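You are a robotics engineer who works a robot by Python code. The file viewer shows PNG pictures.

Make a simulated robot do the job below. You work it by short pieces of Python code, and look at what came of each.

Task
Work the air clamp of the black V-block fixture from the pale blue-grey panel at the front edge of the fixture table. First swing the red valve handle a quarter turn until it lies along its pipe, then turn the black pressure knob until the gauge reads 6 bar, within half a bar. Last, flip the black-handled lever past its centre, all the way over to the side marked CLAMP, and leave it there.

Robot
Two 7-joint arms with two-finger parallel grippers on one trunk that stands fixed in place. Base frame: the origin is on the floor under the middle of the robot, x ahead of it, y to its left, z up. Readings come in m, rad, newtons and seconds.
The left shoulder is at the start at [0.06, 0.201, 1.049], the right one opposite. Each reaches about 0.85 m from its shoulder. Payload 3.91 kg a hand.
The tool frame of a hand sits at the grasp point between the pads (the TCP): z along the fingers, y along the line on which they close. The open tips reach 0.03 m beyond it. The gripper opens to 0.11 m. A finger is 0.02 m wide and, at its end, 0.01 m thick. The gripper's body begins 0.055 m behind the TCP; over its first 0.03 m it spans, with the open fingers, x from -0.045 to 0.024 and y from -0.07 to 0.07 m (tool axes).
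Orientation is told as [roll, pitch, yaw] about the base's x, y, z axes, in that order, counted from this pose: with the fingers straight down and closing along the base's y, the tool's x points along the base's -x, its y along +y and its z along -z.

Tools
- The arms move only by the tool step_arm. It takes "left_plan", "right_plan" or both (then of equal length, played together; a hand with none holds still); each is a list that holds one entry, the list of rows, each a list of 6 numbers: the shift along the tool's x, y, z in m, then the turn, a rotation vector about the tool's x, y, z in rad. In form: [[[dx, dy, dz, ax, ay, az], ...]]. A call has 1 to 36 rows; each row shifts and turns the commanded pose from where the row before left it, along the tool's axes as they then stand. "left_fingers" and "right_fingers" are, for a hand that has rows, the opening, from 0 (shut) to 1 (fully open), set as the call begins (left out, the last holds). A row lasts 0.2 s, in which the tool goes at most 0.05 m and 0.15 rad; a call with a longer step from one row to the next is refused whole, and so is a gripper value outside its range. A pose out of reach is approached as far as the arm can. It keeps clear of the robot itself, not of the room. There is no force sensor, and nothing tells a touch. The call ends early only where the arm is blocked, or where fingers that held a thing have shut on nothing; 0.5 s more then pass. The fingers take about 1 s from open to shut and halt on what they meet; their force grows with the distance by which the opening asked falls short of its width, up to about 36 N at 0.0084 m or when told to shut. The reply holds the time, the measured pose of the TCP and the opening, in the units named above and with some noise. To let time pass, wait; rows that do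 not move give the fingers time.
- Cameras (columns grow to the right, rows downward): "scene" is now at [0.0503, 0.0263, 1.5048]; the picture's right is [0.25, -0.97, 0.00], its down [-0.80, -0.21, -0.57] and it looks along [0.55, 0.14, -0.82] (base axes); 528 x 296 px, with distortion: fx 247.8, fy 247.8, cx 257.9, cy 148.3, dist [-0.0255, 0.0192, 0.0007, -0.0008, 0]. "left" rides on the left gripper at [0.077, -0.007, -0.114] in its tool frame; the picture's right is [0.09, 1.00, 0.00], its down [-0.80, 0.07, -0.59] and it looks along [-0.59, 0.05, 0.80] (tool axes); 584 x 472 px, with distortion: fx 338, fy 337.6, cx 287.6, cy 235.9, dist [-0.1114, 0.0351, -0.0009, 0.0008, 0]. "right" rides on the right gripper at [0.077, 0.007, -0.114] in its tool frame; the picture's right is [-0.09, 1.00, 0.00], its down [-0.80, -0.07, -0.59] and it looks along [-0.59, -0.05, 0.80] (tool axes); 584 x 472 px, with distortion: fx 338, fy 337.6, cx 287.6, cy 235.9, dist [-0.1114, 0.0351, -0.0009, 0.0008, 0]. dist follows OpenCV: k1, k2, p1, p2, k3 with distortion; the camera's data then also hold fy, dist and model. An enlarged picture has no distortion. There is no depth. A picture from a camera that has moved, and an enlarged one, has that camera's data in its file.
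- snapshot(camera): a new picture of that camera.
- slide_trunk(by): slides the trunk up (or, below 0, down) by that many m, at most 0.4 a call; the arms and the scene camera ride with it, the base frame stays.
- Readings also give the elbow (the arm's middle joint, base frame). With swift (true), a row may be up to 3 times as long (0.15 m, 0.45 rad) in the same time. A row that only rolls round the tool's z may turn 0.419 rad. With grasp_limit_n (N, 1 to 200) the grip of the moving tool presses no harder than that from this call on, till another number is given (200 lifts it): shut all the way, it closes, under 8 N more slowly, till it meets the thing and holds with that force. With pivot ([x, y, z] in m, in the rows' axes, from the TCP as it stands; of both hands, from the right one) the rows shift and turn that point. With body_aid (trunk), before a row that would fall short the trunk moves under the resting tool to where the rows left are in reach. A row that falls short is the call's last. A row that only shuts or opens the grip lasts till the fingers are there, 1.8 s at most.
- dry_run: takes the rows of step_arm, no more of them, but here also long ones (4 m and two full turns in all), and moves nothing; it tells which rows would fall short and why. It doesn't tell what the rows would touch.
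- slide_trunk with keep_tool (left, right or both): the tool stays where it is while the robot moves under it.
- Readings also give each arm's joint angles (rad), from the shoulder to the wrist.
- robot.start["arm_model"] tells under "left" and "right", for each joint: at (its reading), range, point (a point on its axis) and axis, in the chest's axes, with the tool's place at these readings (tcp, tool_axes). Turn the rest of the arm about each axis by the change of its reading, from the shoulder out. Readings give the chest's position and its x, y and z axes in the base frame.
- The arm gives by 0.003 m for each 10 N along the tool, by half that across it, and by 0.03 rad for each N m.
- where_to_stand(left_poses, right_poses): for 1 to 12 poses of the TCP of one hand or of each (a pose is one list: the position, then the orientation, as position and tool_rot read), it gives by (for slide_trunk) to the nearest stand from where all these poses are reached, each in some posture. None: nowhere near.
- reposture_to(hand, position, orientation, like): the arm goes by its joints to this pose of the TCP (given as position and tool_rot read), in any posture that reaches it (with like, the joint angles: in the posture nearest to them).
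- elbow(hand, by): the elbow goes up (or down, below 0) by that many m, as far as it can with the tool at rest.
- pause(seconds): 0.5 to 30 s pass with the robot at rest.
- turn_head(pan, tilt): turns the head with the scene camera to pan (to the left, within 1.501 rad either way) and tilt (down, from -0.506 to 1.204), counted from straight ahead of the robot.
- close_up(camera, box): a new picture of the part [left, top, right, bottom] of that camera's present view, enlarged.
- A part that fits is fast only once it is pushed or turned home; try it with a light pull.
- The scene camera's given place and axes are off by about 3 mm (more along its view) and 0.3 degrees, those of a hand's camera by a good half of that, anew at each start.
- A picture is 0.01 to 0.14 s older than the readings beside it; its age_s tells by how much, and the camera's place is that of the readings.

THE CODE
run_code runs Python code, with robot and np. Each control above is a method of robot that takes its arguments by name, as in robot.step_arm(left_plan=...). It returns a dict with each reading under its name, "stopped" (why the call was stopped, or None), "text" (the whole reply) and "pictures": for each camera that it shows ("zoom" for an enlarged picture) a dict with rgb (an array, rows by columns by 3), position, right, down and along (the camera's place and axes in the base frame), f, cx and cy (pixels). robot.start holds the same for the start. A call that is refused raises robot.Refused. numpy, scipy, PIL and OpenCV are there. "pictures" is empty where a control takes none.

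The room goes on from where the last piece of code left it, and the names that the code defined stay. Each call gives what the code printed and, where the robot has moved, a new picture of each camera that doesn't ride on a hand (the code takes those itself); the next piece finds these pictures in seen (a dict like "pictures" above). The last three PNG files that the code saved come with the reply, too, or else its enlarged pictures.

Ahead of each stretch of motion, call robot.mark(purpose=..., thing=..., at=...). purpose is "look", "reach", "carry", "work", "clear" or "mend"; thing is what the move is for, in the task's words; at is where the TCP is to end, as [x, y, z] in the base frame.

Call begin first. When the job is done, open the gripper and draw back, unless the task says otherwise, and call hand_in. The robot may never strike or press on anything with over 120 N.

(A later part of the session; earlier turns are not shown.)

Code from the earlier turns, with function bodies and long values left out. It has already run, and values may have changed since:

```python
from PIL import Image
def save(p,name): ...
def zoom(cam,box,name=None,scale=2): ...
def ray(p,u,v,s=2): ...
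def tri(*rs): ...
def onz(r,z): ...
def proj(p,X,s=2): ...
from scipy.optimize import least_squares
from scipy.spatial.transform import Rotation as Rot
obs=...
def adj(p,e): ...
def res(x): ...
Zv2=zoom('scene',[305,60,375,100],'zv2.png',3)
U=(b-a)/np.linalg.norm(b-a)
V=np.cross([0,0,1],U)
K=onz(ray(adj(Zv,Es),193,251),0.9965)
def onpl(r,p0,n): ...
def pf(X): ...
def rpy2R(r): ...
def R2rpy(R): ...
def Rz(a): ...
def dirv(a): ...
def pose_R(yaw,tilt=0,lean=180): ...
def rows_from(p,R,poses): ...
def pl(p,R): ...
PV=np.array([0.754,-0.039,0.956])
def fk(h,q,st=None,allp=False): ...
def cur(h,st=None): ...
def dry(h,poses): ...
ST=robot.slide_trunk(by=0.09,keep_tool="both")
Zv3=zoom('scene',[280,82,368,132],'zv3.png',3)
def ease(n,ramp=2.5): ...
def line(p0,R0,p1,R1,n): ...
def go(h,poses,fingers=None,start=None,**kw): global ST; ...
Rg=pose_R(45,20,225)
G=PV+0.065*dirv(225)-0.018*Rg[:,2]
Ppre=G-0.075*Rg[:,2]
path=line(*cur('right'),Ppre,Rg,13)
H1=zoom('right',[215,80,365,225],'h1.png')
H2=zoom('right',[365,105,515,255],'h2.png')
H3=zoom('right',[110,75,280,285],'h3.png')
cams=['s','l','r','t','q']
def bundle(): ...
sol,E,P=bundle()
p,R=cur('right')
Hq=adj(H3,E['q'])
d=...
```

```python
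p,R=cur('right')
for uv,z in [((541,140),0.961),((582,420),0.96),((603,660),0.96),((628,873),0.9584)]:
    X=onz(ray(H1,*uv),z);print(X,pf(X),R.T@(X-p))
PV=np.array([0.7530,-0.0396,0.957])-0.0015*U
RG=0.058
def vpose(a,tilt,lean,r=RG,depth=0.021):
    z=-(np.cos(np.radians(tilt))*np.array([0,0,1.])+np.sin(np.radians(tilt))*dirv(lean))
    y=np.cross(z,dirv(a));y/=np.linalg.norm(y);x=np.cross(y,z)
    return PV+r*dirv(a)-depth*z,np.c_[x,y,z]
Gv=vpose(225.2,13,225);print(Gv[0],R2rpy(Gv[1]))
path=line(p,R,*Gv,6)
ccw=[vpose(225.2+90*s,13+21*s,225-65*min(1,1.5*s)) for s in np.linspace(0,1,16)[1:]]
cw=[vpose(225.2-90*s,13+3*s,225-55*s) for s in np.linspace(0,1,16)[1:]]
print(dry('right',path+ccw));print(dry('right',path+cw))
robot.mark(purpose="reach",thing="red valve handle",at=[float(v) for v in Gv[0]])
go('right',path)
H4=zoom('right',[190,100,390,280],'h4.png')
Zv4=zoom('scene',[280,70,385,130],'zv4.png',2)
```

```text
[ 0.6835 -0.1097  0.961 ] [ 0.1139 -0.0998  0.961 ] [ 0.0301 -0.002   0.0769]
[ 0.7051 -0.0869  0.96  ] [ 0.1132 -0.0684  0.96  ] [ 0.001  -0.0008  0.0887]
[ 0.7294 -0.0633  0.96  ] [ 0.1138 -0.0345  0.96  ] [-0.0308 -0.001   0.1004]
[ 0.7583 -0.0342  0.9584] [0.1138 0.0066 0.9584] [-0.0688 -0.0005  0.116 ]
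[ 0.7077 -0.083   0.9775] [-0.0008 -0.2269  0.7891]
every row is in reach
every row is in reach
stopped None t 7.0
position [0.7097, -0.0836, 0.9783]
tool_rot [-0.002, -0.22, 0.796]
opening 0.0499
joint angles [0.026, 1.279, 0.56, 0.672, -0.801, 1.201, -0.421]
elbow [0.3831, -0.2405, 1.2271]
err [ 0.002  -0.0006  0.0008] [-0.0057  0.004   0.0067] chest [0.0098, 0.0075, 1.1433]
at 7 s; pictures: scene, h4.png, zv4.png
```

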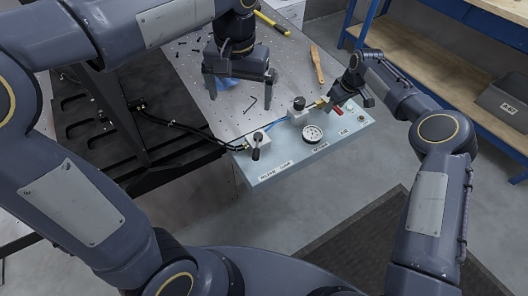

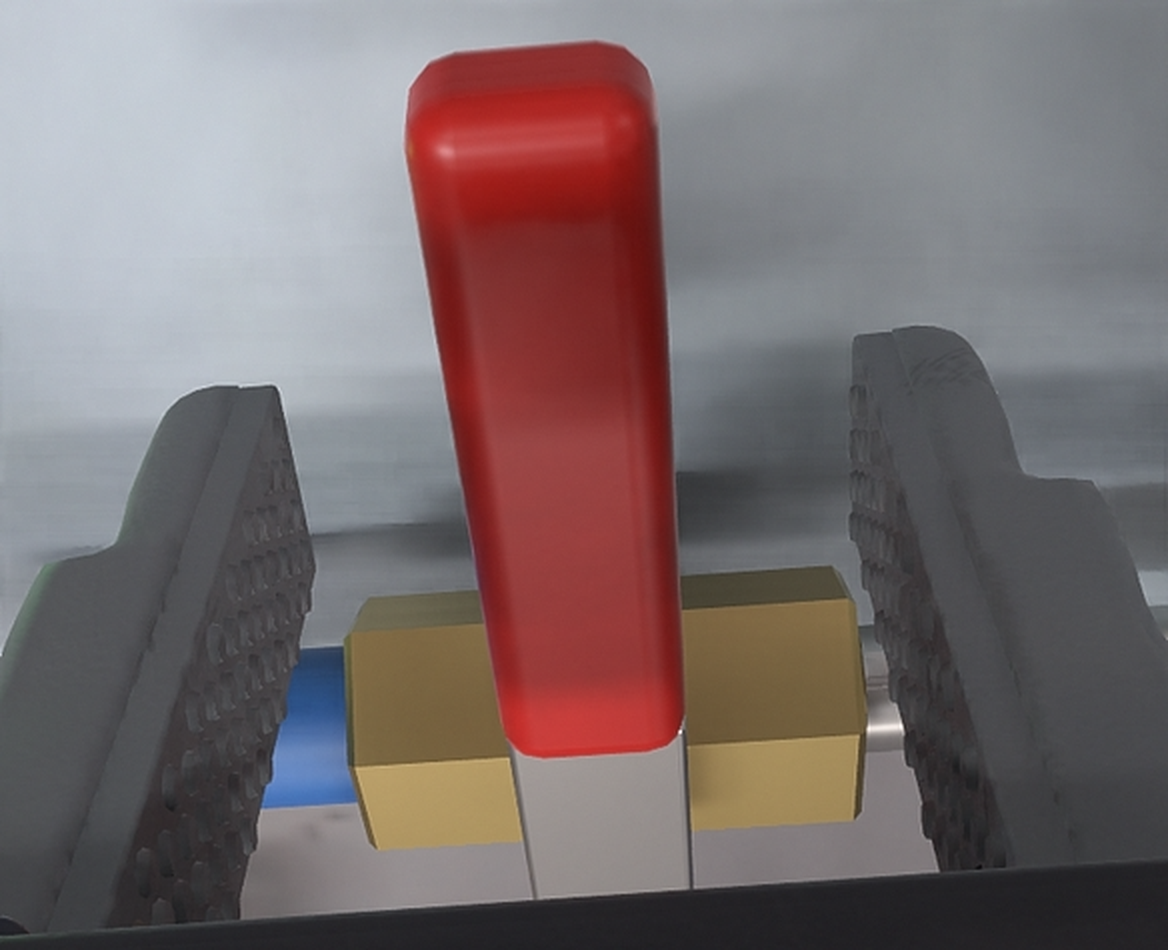

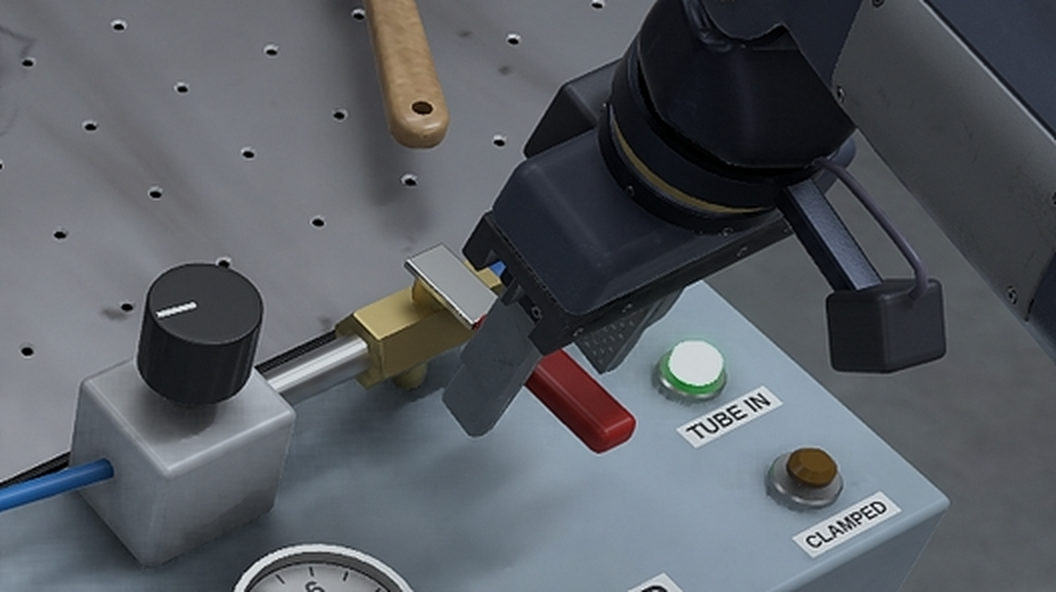

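```python
CMD={'right':(Ppre+Rg@R.T@(Gv[0]-p),Rg@R.T@Gv[1])}
print(CMD['right'][0],R2rpy(CMD['right'][1]))
def mv(h,poses,fingers=None,**kw):
    r=go(h,poses,fingers,start=CMD[h],**kw);CMD[h]=poses[-1];return r
def about(pose,c,a):
    return c+Rz(a)@(pose[0]-c),Rz(a)@pose[1]
robot.mark(purpose="work",thing="red valve handle",at=[float(v) for v in ccw[-1][0]])
mv('right',[CMD['right']],0.0,grasp_limit_n=16)
Zv5=zoom('scene',[280,70,385,130],'zv5.png',2)
G0=CMD['right']
mv('right',[about(G0,PV,a) for a in(1.3,2.6,3.8)])
Zv6=zoom('scene',[280,70,385,130],'zv6.png',2)
H5=zoom('right',[190,100,390,280],'h5.png')
```

```text
[ 0.7095 -0.0833  0.9772] [-0.0037 -0.2239  0.7991]
stopped None t 9.4
position [0.7093, -0.0839, 0.9785]
tool_rot [0.001, -0.222, 0.792]
opening 0.0179
joint angles [0.026, 1.279, 0.559, 0.674, -0.799, 1.197, -0.417]
elbow [0.3831, -0.2405, 1.2271]
err [-0.0002 -0.0006  0.0013] [ 0.0018  0.0046 -0.006 ] chest [0.0091, 0.0076, 1.1433]
stopped None t 10.3
position [0.7099, -0.0838, 0.9784]
tool_rot [-0.002, -0.22, 0.848]
opening 0.0188
joint angles [0.026, 1.29, 0.567, 0.646, -0.794, 1.218, -0.489]
elbow [0.3857, -0.2428, 1.2235]
err [-0.0027  0.0022  0.0012] [-0.0019  0.0038 -0.017 ] chest [0.0086, 0.0073, 1.1433]
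at 10 s; pictures: scene, zv5.png, zv6.png, h5.png
```

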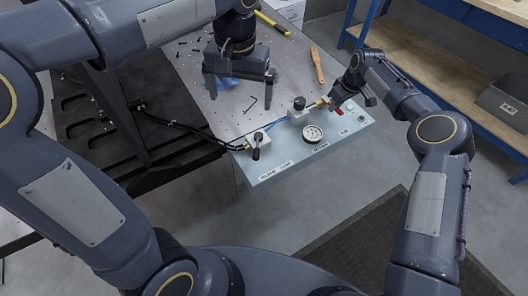

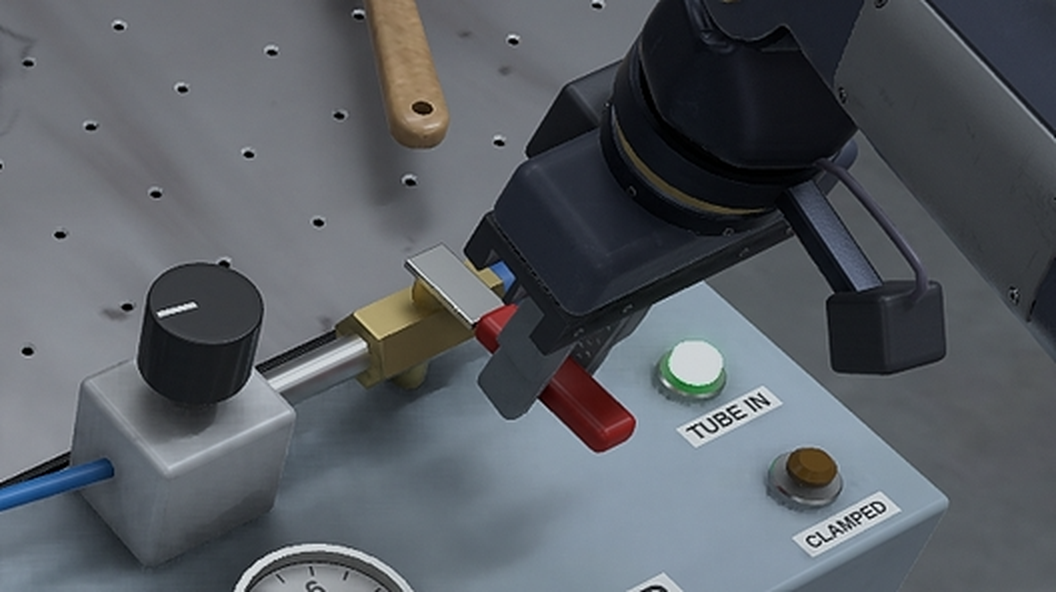

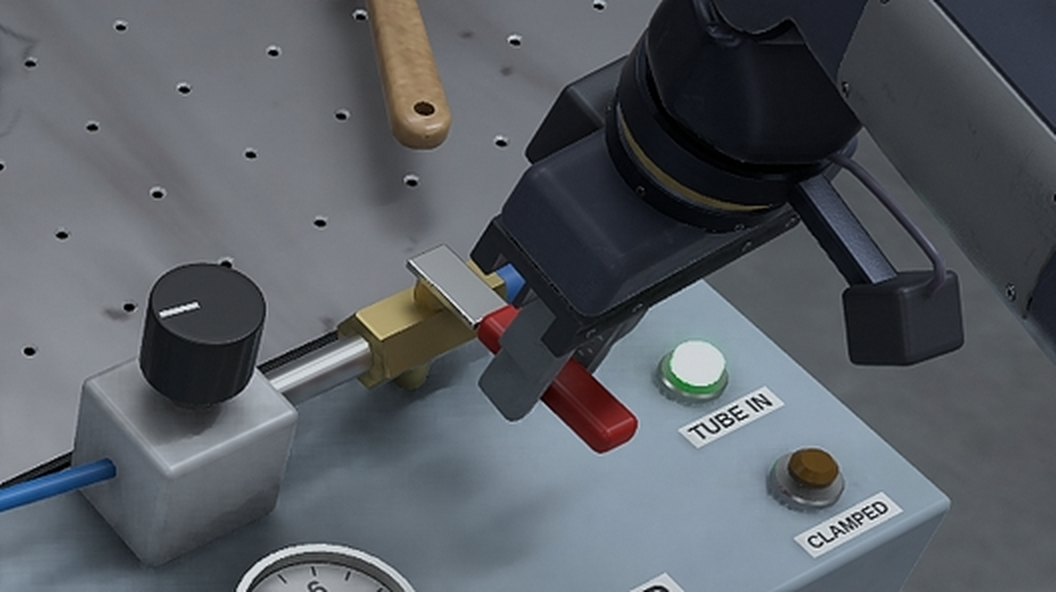

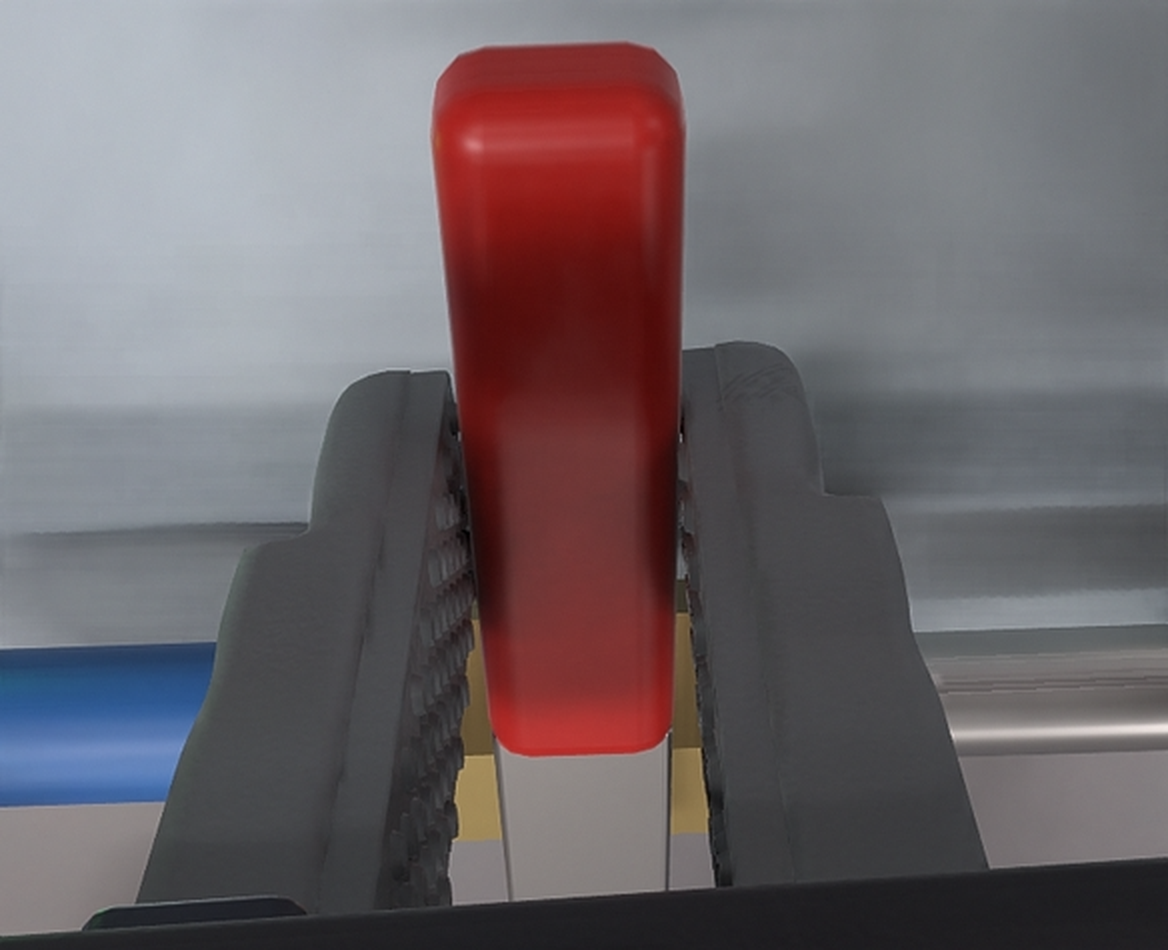

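```python
robot.mark(purpose="work",thing="red valve handle",at=[float(v) for v in cw[-1][0]])
mv('right',[about(G0,PV,a) for a in(1.5,-1.0,-3.0,-4.5)])
Zv7=zoom('scene',[280,70,385,130],'zv7.png',2)
H6=zoom('right',[190,100,390,280],'h6.png')
```

```text
stopped None t 11.3
position [0.7062, -0.0821, 0.9771]
tool_rot [0.003, -0.225, 0.73]
opening 0.0179
joint angles [0.023, 1.26, 0.538, 0.712, -0.796, 1.173, -0.335]
elbow [0.3808, -0.2436, 1.2325]
err [ 0.     -0.0022 -0.0001] [0.0056 0.0035 0.0109] chest [0.0099, 0.0076, 1.1433]
at 11 s; pictures: scene, zv7.png, h6.png
```

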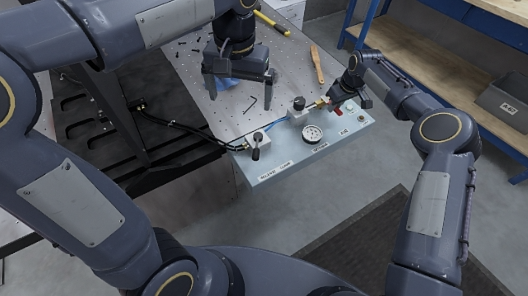

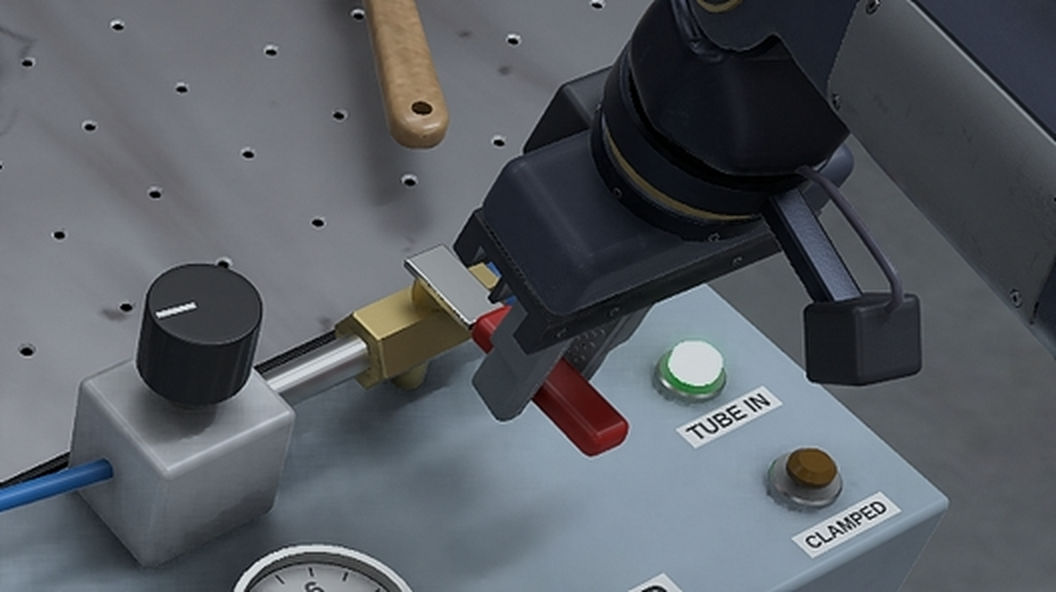

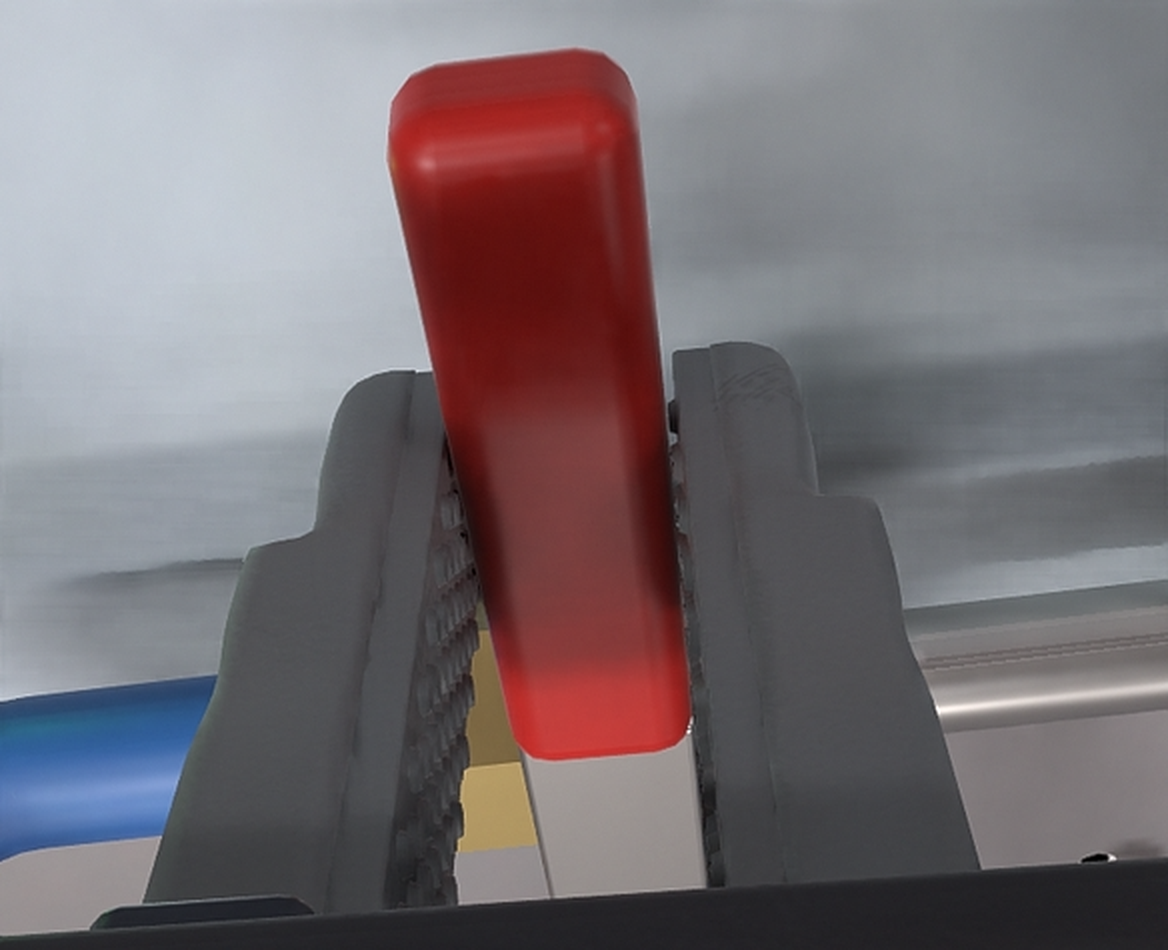

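```python
def vsw(a):
    p,R=about(G0,PV,-a)
    c=p+0.021*R[:,2]
    roll=6.5*np.clip((a-30)/60,0,1)
    Q=Rot.from_rotvec(-dirv(225.2-a)*np.radians(roll)).as_matrix()
    return c+Q@(p-c),Q@R
print(vsw(90)[0],-vsw(90)[1][:,2])
path=[vsw(4.5+(72-4.5)*s) for s in ease(12)]
d=dry('right',path+[vsw(80),vsw(86),vsw(92)]);print(d)
if d.startswith('every') and -vsw(90)[1][0,2]<-0.2:
    robot.mark(purpose="work",thing="red valve handle",at=[float(v) for v in vsw(91)[0]])
    mv('right',path)
    Zv7=zoom('scene',[265,75,370,145],'zv7.png',2)
    H6=zoom('right',[130,20,450,280],'h6.png')
```

```text
[0.7055 0.0022 0.977 ] [-0.2344  0.0792  0.9689]
every row is in reach
stopped None t 14.1
position [0.694, -0.0164, 0.9783]
tool_rot [0.064, -0.223, -0.469]
opening 0.019
joint angles [-0.225, 1.286, 0.278, 0.712, -0.78, 1.15, 1.04]
elbow [0.3772, -0.1676, 1.2516]
err [-0.0015 -0.0029  0.0012] [-0.0115  0.007   0.0036] chest [0.0097, 0.0065, 1.1439]
at 14 s; pictures: scene, zv7.png, h6.png
```

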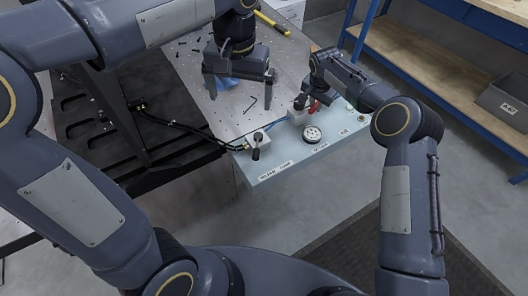

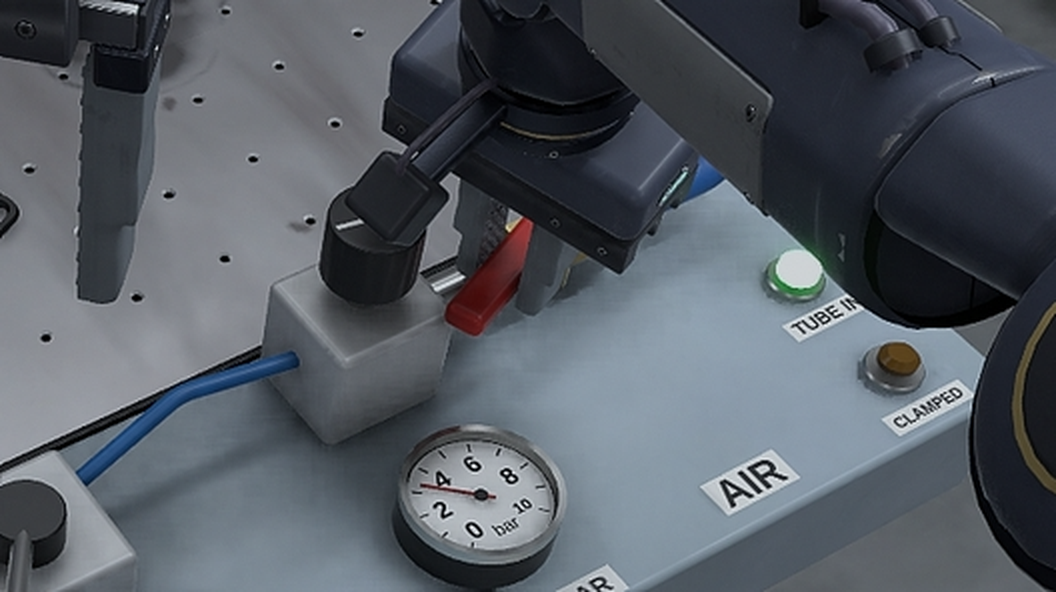

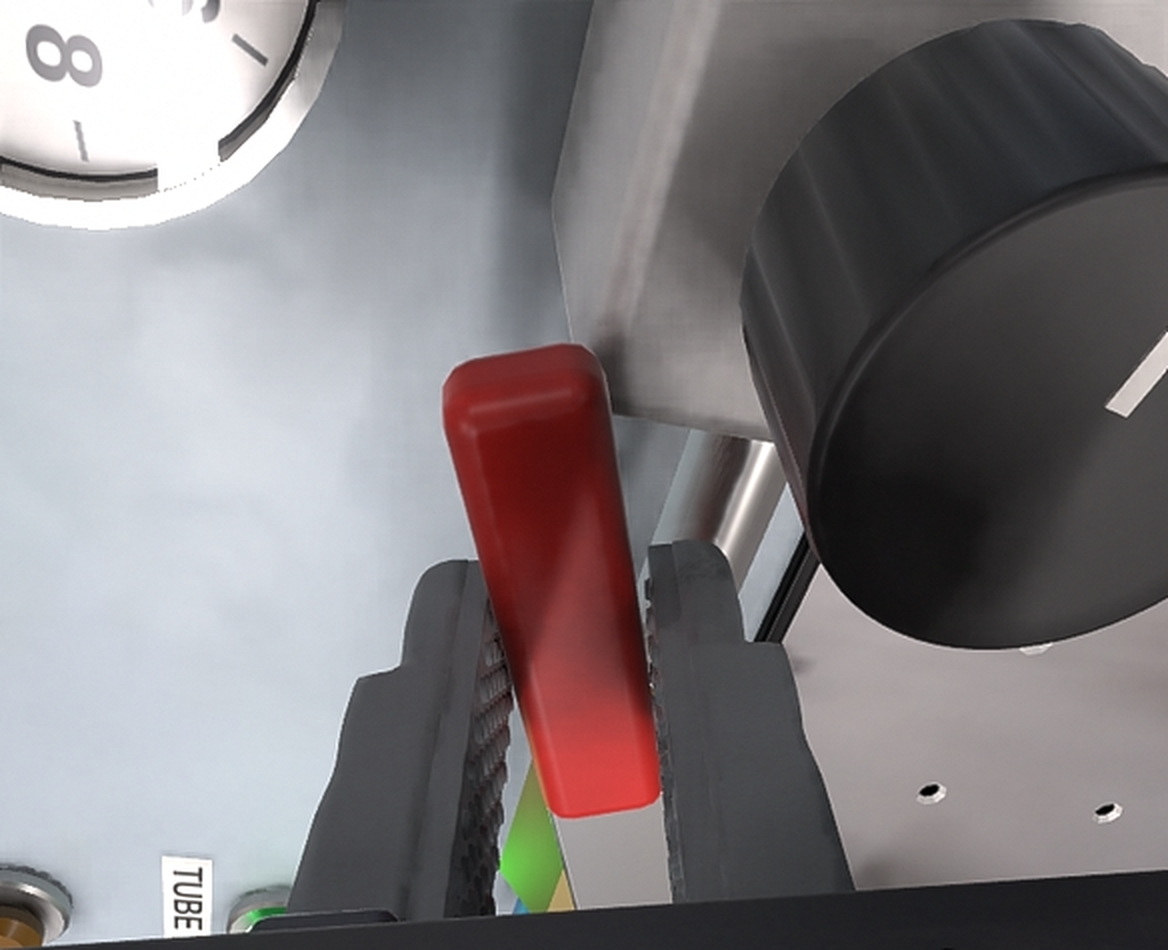

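```python
a=onz(ray(H6,524,415),0.962);b=onz(ray(H6,607,800),0.962);print(a,b,np.degrees(np.arctan2(*(a-b)[[1,0]])),np.degrees(np.arctan2(*(a-np.array([0.753,-0.0396,0]))[[1,0]])))
H7=zoom('right',[240,80,340,160],'h7.png')
Zv8=zoom('scene',[290,96,334,121],'zv8.png',2)
```

```text
[ 0.6639 -0.0035  0.962 ] [ 0.7236 -0.0275  0.962 ] 158.0978543330417 157.9719468163416
at 14 s; pictures: h7.png, zv8.png
```

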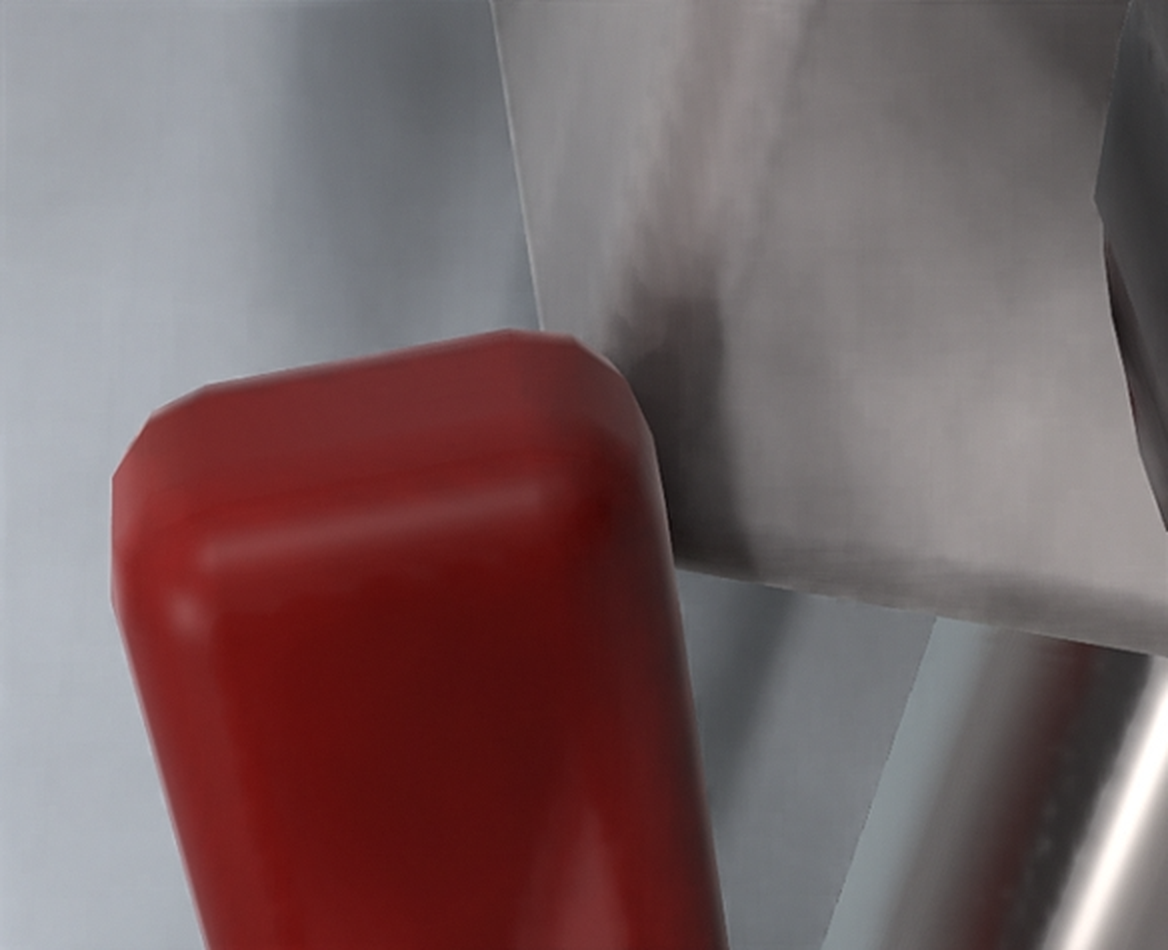

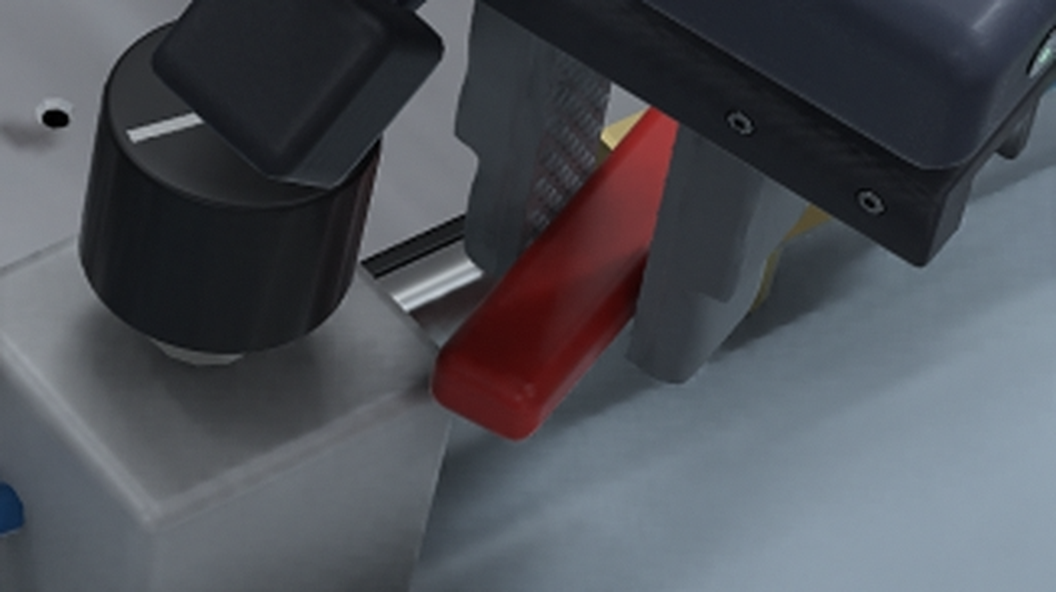

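```python
mv('right',[vsw(73.5),vsw(75)])
H6=zoom('right',[130,20,450,280],'h6.png')
Zv8=zoom('scene',[290,96,334,121],'zv8.png',2)
```

```text
stopped None t 15.1
position [0.6951, -0.0128, 0.9783]
tool_rot [0.073, -0.22, -0.52]
opening 0.019
joint angles [-0.236, 1.297, 0.267, 0.691, -0.773, 1.159, 1.087]
elbow [0.3768, -0.1617, 1.2515]
err [-0.0017 -0.0021  0.0012] [-0.007   0.0086  0.007 ] chest [0.0096, 0.0066, 1.1439]
at 15 s; pictures: scene, h6.png, zv8.png
```

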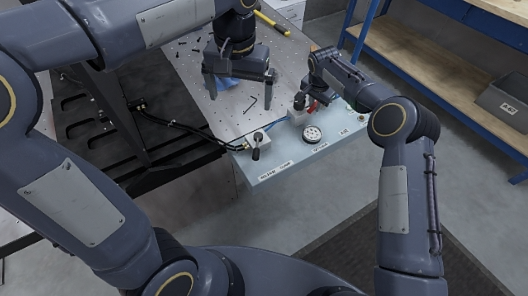

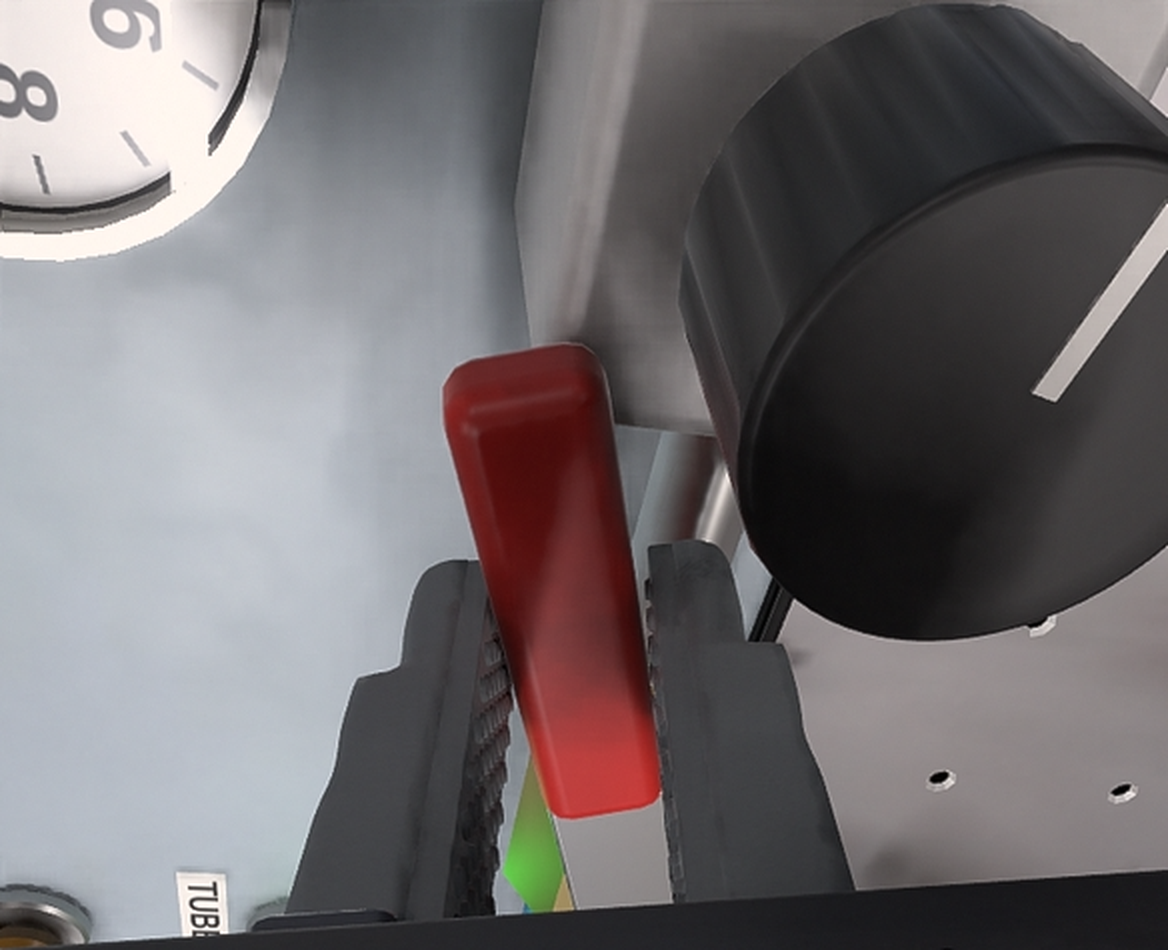

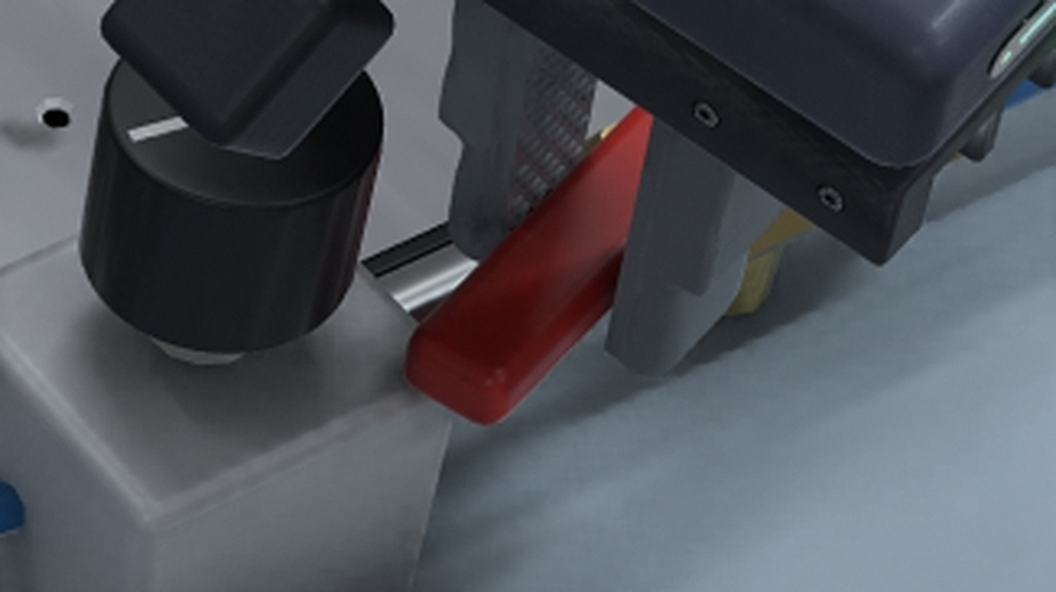

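```python
mv('right',[vsw(75+(94.5-75)*s) for s in ease(6)])
H6=zoom('right',[130,20,450,280],'h6.png')
Zv8=zoom('scene',[280,85,360,145],'zv8.png',2)
```

```text
stopped None t 17.0
position [0.7062, 0.0044, 0.978]
tool_rot [0.094, -0.221, -0.871]
opening 0.0197
joint angles [-0.311, 1.419, 0.208, 0.454, -0.738, 1.281, 1.381]
elbow [0.3767, -0.1232, 1.2221]
err [-0.0027 -0.0013  0.001 ] [-0.0097  0.0156  0.001 ] chest [0.0095, 0.0067, 1.1439]
at 17 s; pictures: scene, h6.png, zv8.png
```

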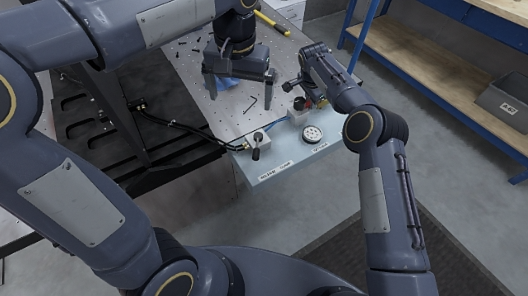

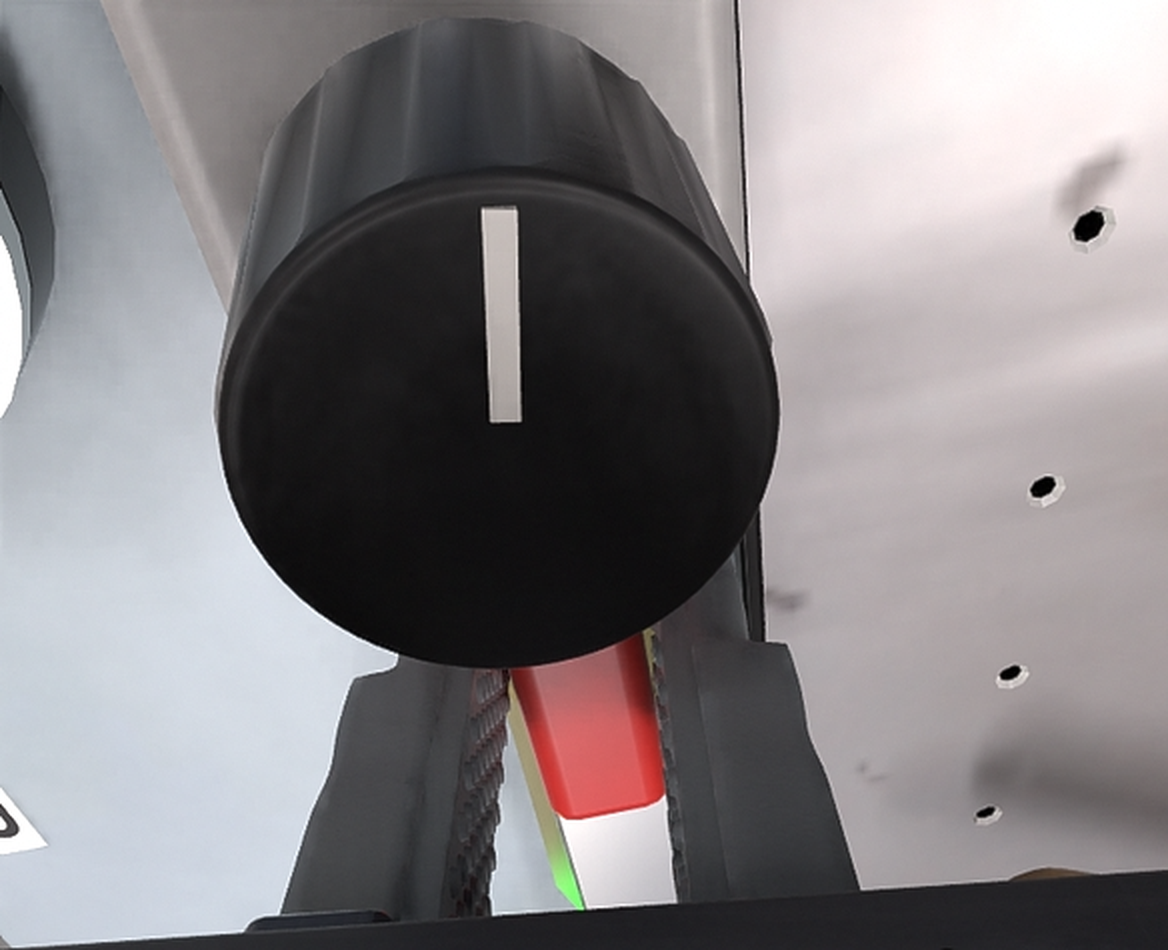

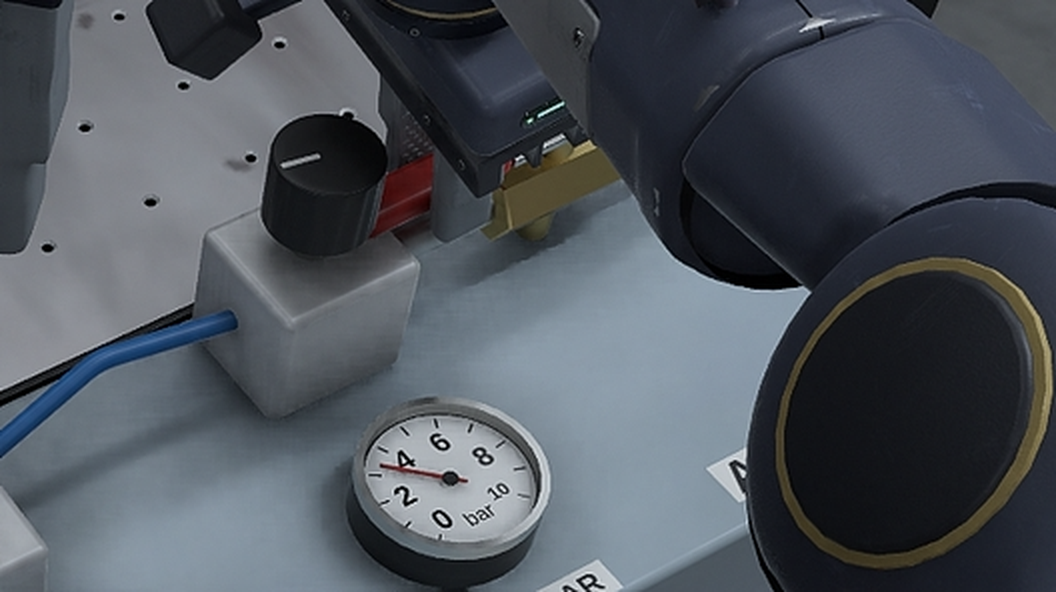

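```python
H8=zoom('right',[255,190,345,280],'h8.png')
a=onz(ray(H6,510,670),0.959);b=onz(ray(H6,554,810),0.959);print(a,b,np.degrees(np.arctan2(*(a-b)[[1,0]])))
a2=onz(ray(H6,642,635),0.96);b2=onz(ray(H6,664,790),0.96);print(a2,b2,np.degrees(np.arctan2(*(a2-b2)[[1,0]])))
print(pf((a+a2)/2),pf((b+b2)/2))
def circ(pts):
    pts=np.array(pts)[:,:2];A=np.c_[2*pts,np.ones(len(pts))];s=np.linalg.lstsq(A,(pts**2).sum(1),rcond=None)[0]
    r=np.sqrt(s[2]+s[0]**2+s[1]**2);return s[:2],r,np.linalg.norm(pts-s[:2],axis=1)-r
for z in(0.996,0.998):
    print(circ([onz(ray(H6,*uv),z) for uv in[(219,420),(500,668),(779,410),(490,168),(300,592),(700,586),(330,216),(690,229)]]))
print(tri(ray(H6,505,422),ray(H2,727,835),ray(adj(Zv3,E['t']),347,330,3)))
```

```text
[ 0.704 -0.006  0.959] [ 0.7257 -0.0264  0.959 ] 136.71848087061102
[0.7148 0.0085 0.96  ] [ 0.7368 -0.0137  0.96  ] 134.80815782237687
[ 0.0541 -0.0028  0.9595] [ 0.0847 -0.0025  0.9595]
(array([0.6707, 0.0384]), np.float64(0.020763455822015067), array([-0.    ,  0.0003, -0.0001, -0.0001, -0.0002, -0.0001,  0.0002,
        0.    ]))
(array([0.6699, 0.0394]), np.float64(0.02021919747804885), array([-0.    ,  0.0003, -0.0001, -0.0001, -0.0002, -0.0001,  0.0002,
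        0.    ]))
(array([0.667 , 0.043 , 0.9996]), array([0.0005, 0.0008, 0.0005]))
at 17 s; pictures: h8.png
```

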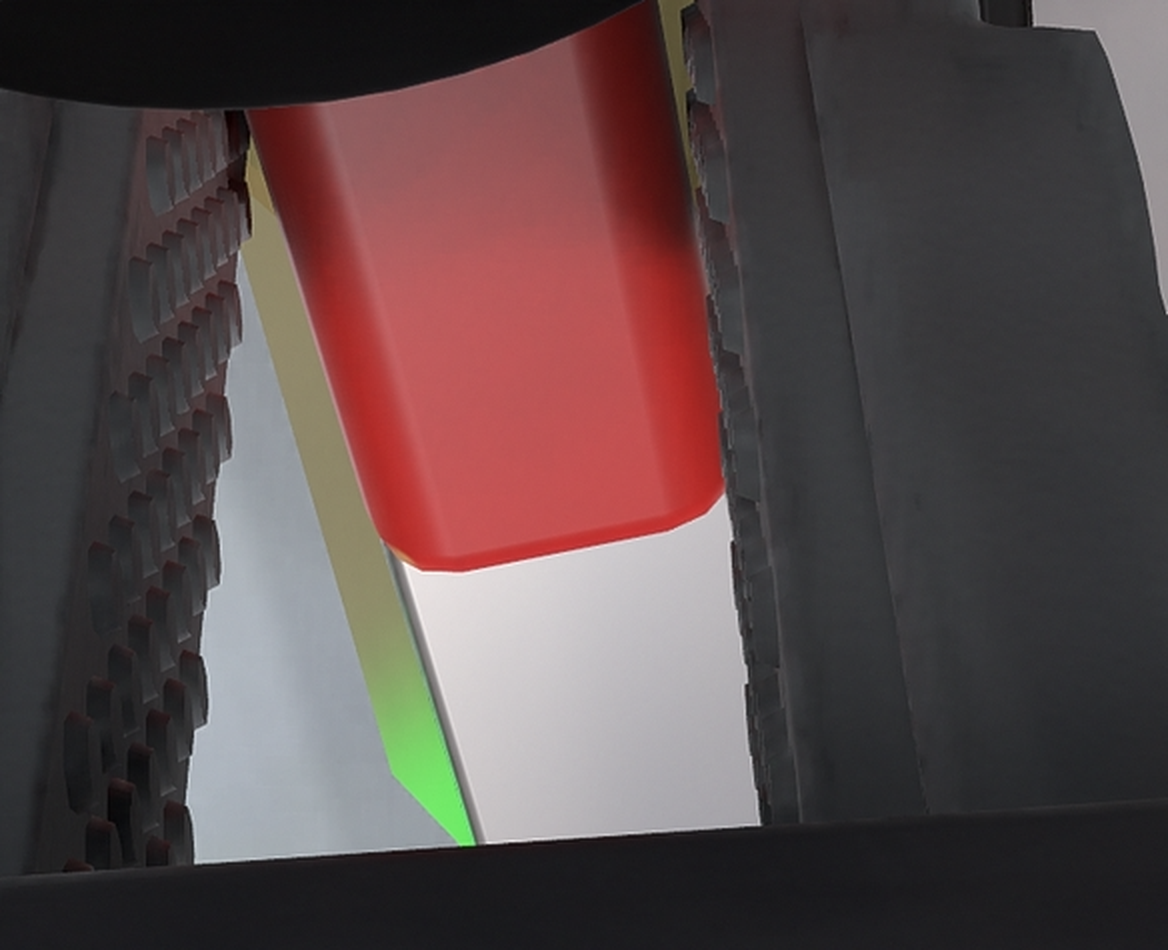

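```python
def ang(p,uv1,uv2,z):
    d=onz(ray(p,*uv1),z)-onz(ray(p,*uv2),z);return np.degrees(np.arctan2(d[1],d[0]))
print(ang(H8,(248,112),(380,535),0.96),ang(H8,(404,565),(484,842),0.958),ang(H8,(244,250),(391,768),0.93))
KN=np.array([0.671,0.040,0.998])
def kpose(yaw,up=0,tilt=3):
    R=pose_R(yaw,tilt,165);c=KN+[0,0,-0.012]
    return c-(0.019+up)*R[:,2],R
# right: open, lift, go back
p0,R0_=CMD['right']
p1=p0-0.075*R0_[:,2]
pE=np.array([0.50,-0.22,1.13]);RE=pose_R(10,13,200)
def bez(P_,s):
    P_=[np.array(x) for x in P_]
    while len(P_)>1:P_=[a+(b-a)*s for a,b in zip(P_[:-1],P_[1:])]
    return P_[0]
def slerp(Ra,Rb,s):return Rot.from_rotvec(Rot.from_matrix(Rb@Ra.T).as_rotvec()*s).as_matrix()@Ra
def sm(s,a=0,b=1):
    s=np.clip((s-a)/(b-a),0,1);return s*s*(3-2*s)
rp=[(bez([p0,p0-0.07*R0_[:,2],p0-0.14*R0_[:,2],pE],s),slerp(R0_,RE,sm(s,0.25,1))) for s in ease(14,5)]
for p_,R_ in rp:print(p_,np.linalg.norm((p_+0.03*R_[:,2]-KN)[:2]))
print(np.round(np.array(rows_from(p0,R0_,rp)),3))
print(dry('right',rp))
for y in(45,30,0):
    print(y,dry('left',line(*cur('left'),*kpose(y,0.075),10)+[kpose(y)]+[kpose(y-a) for a in range(15,181,15)]))
```

```text
136.62237044823792 136.00099653496477 134.99570316203952
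[0.7081 0.006  0.9801] 0.057373334403503486
[0.7063 0.0068 0.9876] 0.055543918999695574
[0.7033 0.0077 0.9995] 0.05269699799698027
[0.6986 0.0079 1.0156] 0.04908741745335087
[0.6908 0.0055 1.0355] 0.0458748944104176
[ 0.6792 -0.0021  1.0556] 0.04696877151356887
[ 0.663  -0.0167  1.0742] 0.05811481005574076
[ 0.6409 -0.0402  1.0911] 0.08362037751952868
[ 0.6118 -0.0745  1.1057] 0.1250030523252311
[ 0.5786 -0.1162  1.1166] 0.1766716724190696
[ 0.5475 -0.1566  1.1235] 0.2269996712503468
[ 0.5222 -0.1902  1.1275] 0.2687455110064555
[ 0.5057 -0.2123  1.1294] 0.2962275479685203
[ 0.5  -0.22  1.13] 0.3058063187842571
[[-0.    -0.    -0.003  0.     0.     0.   ]
 [-0.    -0.    -0.008  0.     0.     0.   ]
 [-0.    -0.    -0.012  0.     0.     0.   ]
 [-0.    -0.002 -0.017  0.     0.     0.   ]
 [-0.001 -0.005 -0.021 -0.002  0.001 -0.01 ]
 [-0.003 -0.011 -0.021 -0.016  0.008 -0.099]
 [-0.003 -0.02  -0.021 -0.028  0.013 -0.175]
 [ 0.001 -0.03  -0.021 -0.035  0.016 -0.214]
 [ 0.011 -0.041 -0.021 -0.035  0.017 -0.216]
 [ 0.024 -0.045 -0.02  -0.027  0.013 -0.165]
 [ 0.03  -0.039 -0.016 -0.015  0.007 -0.091]
 [ 0.028 -0.03  -0.012 -0.006  0.003 -0.037]
 [ 0.019 -0.019 -0.007 -0.002  0.001 -0.009]
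 [ 0.007 -0.007 -0.002 -0.     0.    -0.001]]
every row is in reach
45 left hand would fall short: row 6, 7, 8, 9, 10, 11, 12, 13, 14, 15, 16, 17, 18, 19, 20, 21, 22, 23 (row 6: the arm would meet the other arm; short by 0.023 m and 0.052 rad; no clear posture reaches the last pose from here; with body_aid the robot looks for a place from which the rows are in reach)
30 left hand would fall short: row 6, 7, 8, 9, 10, 11, 12, 13, 14, 15, 16, 17, 18, 19, 20, 21, 22, 23 (row 6: the arm would meet the other arm; short by 0.023 m and 0.035 rad; no clear posture reaches the last pose from here; with body_aid the robot looks for a place from which the rows are in reach)
0 left hand would fall short: row 6, 7, 8, 9, 10, 11, 12, 13, 14, 15, 16, 17, 18, 19, 20, 21, 22, 23 (row 6: the arm would meet the other arm; short by 0.018 m and 0.0 rad; no clear posture reaches the last pose from here; with body_aid the robot looks for a place from which the rows are in reach)
at 17 s; pictures: scene
```

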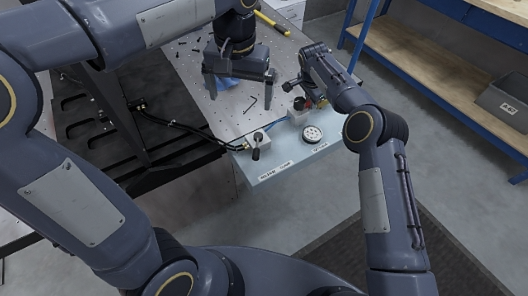

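```python
RE=pose_R(-10,13,190)
rp=[(bez([p0,p0-0.07*R0_[:,2],p0-0.14*R0_[:,2],pE],s),slerp(R0_,RE,sm(s,0.2,1))) for s in ease(16,4)]
def chk(st,poses):
    r=np.array(rows_from(*st,poses));m=(np.linalg.norm(r[:,:3],axis=1).max(),np.linalg.norm(r[:,3:],axis=1).max());print('max step',m);return m[0]<0.05 and m[1]<0.15
def resample(fn,n,ramp=2.5,k=0.3):
    ss=np.linspace(0,1,200);ps=[fn(s) for s in ss]
    d=[0]+[np.hypot(np.linalg.norm(b[0]-a[0]),k*np.linalg.norm(Rot.from_matrix(b[1]@a[1].T).as_rotvec())) for a,b in zip(ps[:-1],ps[1:])]
    c=np.cumsum(d);return [fn(float(np.interp(e*c[-1],c,ss))) for e in ease(n,ramp)]
rp=resample(lambda s:(bez([p0,p0-0.07*R0_[:,2],p0-0.14*R0_[:,2],pE],s),slerp(R0_,RE,sm(s,0.2,1))),13,3)
CMD['left']=(np.array([0.4163,0.1607,1.236]),rpy2R([-0.002,0.001,-0.002]))
lp=line(*CMD['left'],*kpose(40,0.07),11)
if chk(CMD['right'],rp) and chk(CMD['left'],lp):
    robot.mark(purpose="clear",thing="red valve handle",at=[float(v) for v in pE])
    mv('right',[CMD['right']],0.42)
    mv('right',rp)
    d=dry('left',lp+[kpose(40)]+[kpose(40-a) for a in range(15,181,15)]);print(d)
    if d.startswith('every') and ST['stopped'] is None:
        robot.mark(purpose="reach",thing="black pressure knob",at=[float(v) for v in kpose(40)[0]])
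        mv('left',lp,0.65)
        K1=zoom('left',[150,60,430,285],'k1.png')
    Zv8=zoom('scene',[275,85,365,145],'zv8.png',2)
```

```text
max step (np.float64(0.043504165476646935), np.float64(0.11671039556931835))
max step (np.float64(0.036608017422805554), np.float64(0.08013516542469191))
stopped None t 17.8
position [0.7078, 0.004, 0.9777]
tool_rot [0.112, -0.221, -0.875]
opening 0.0459
joint angles [-0.305, 1.4, 0.208, 0.49, -0.738, 1.251, 1.395]
elbow [0.3799, -0.1275, 1.2287]
err [-0.0011 -0.0017  0.0007] [0.0016 0.0022 0.001 ] chest [0.0098, 0.0069, 1.1439]
stopped None t 20.9
position [0.4982, -0.2206, 1.1319]
tool_rot [0.084, -0.212, -0.184]
opening 0.0459
joint angles [0.307, 0.333, 0.49, 1.703, -0.572, 1.016, 0.559]
elbow [0.1676, -0.342, 1.4298]
err [-0.0018 -0.0006  0.0019] [0.0052 0.     0.0001] chest [0.0092, 0.0062, 1.1442]
every row is in reach
stopped None t 24.2
position [0.6662, 0.0399, 1.0755]
tool_rot [-0.038, -0.031, 0.704]
opening 0.0721
joint angles [-0.37, 1.187, -0.129, 0.55, -0.225, 1.464, 1.042]
elbow [0.3503, 0.1413, 1.2978]
err [-0.0003 -0.0013  0.0006] [0.0044 0.0024 0.0054] chest [0.0098, 0.0066, 1.1437]
at 24 s; pictures: scene, k1.png, zv8.png
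```

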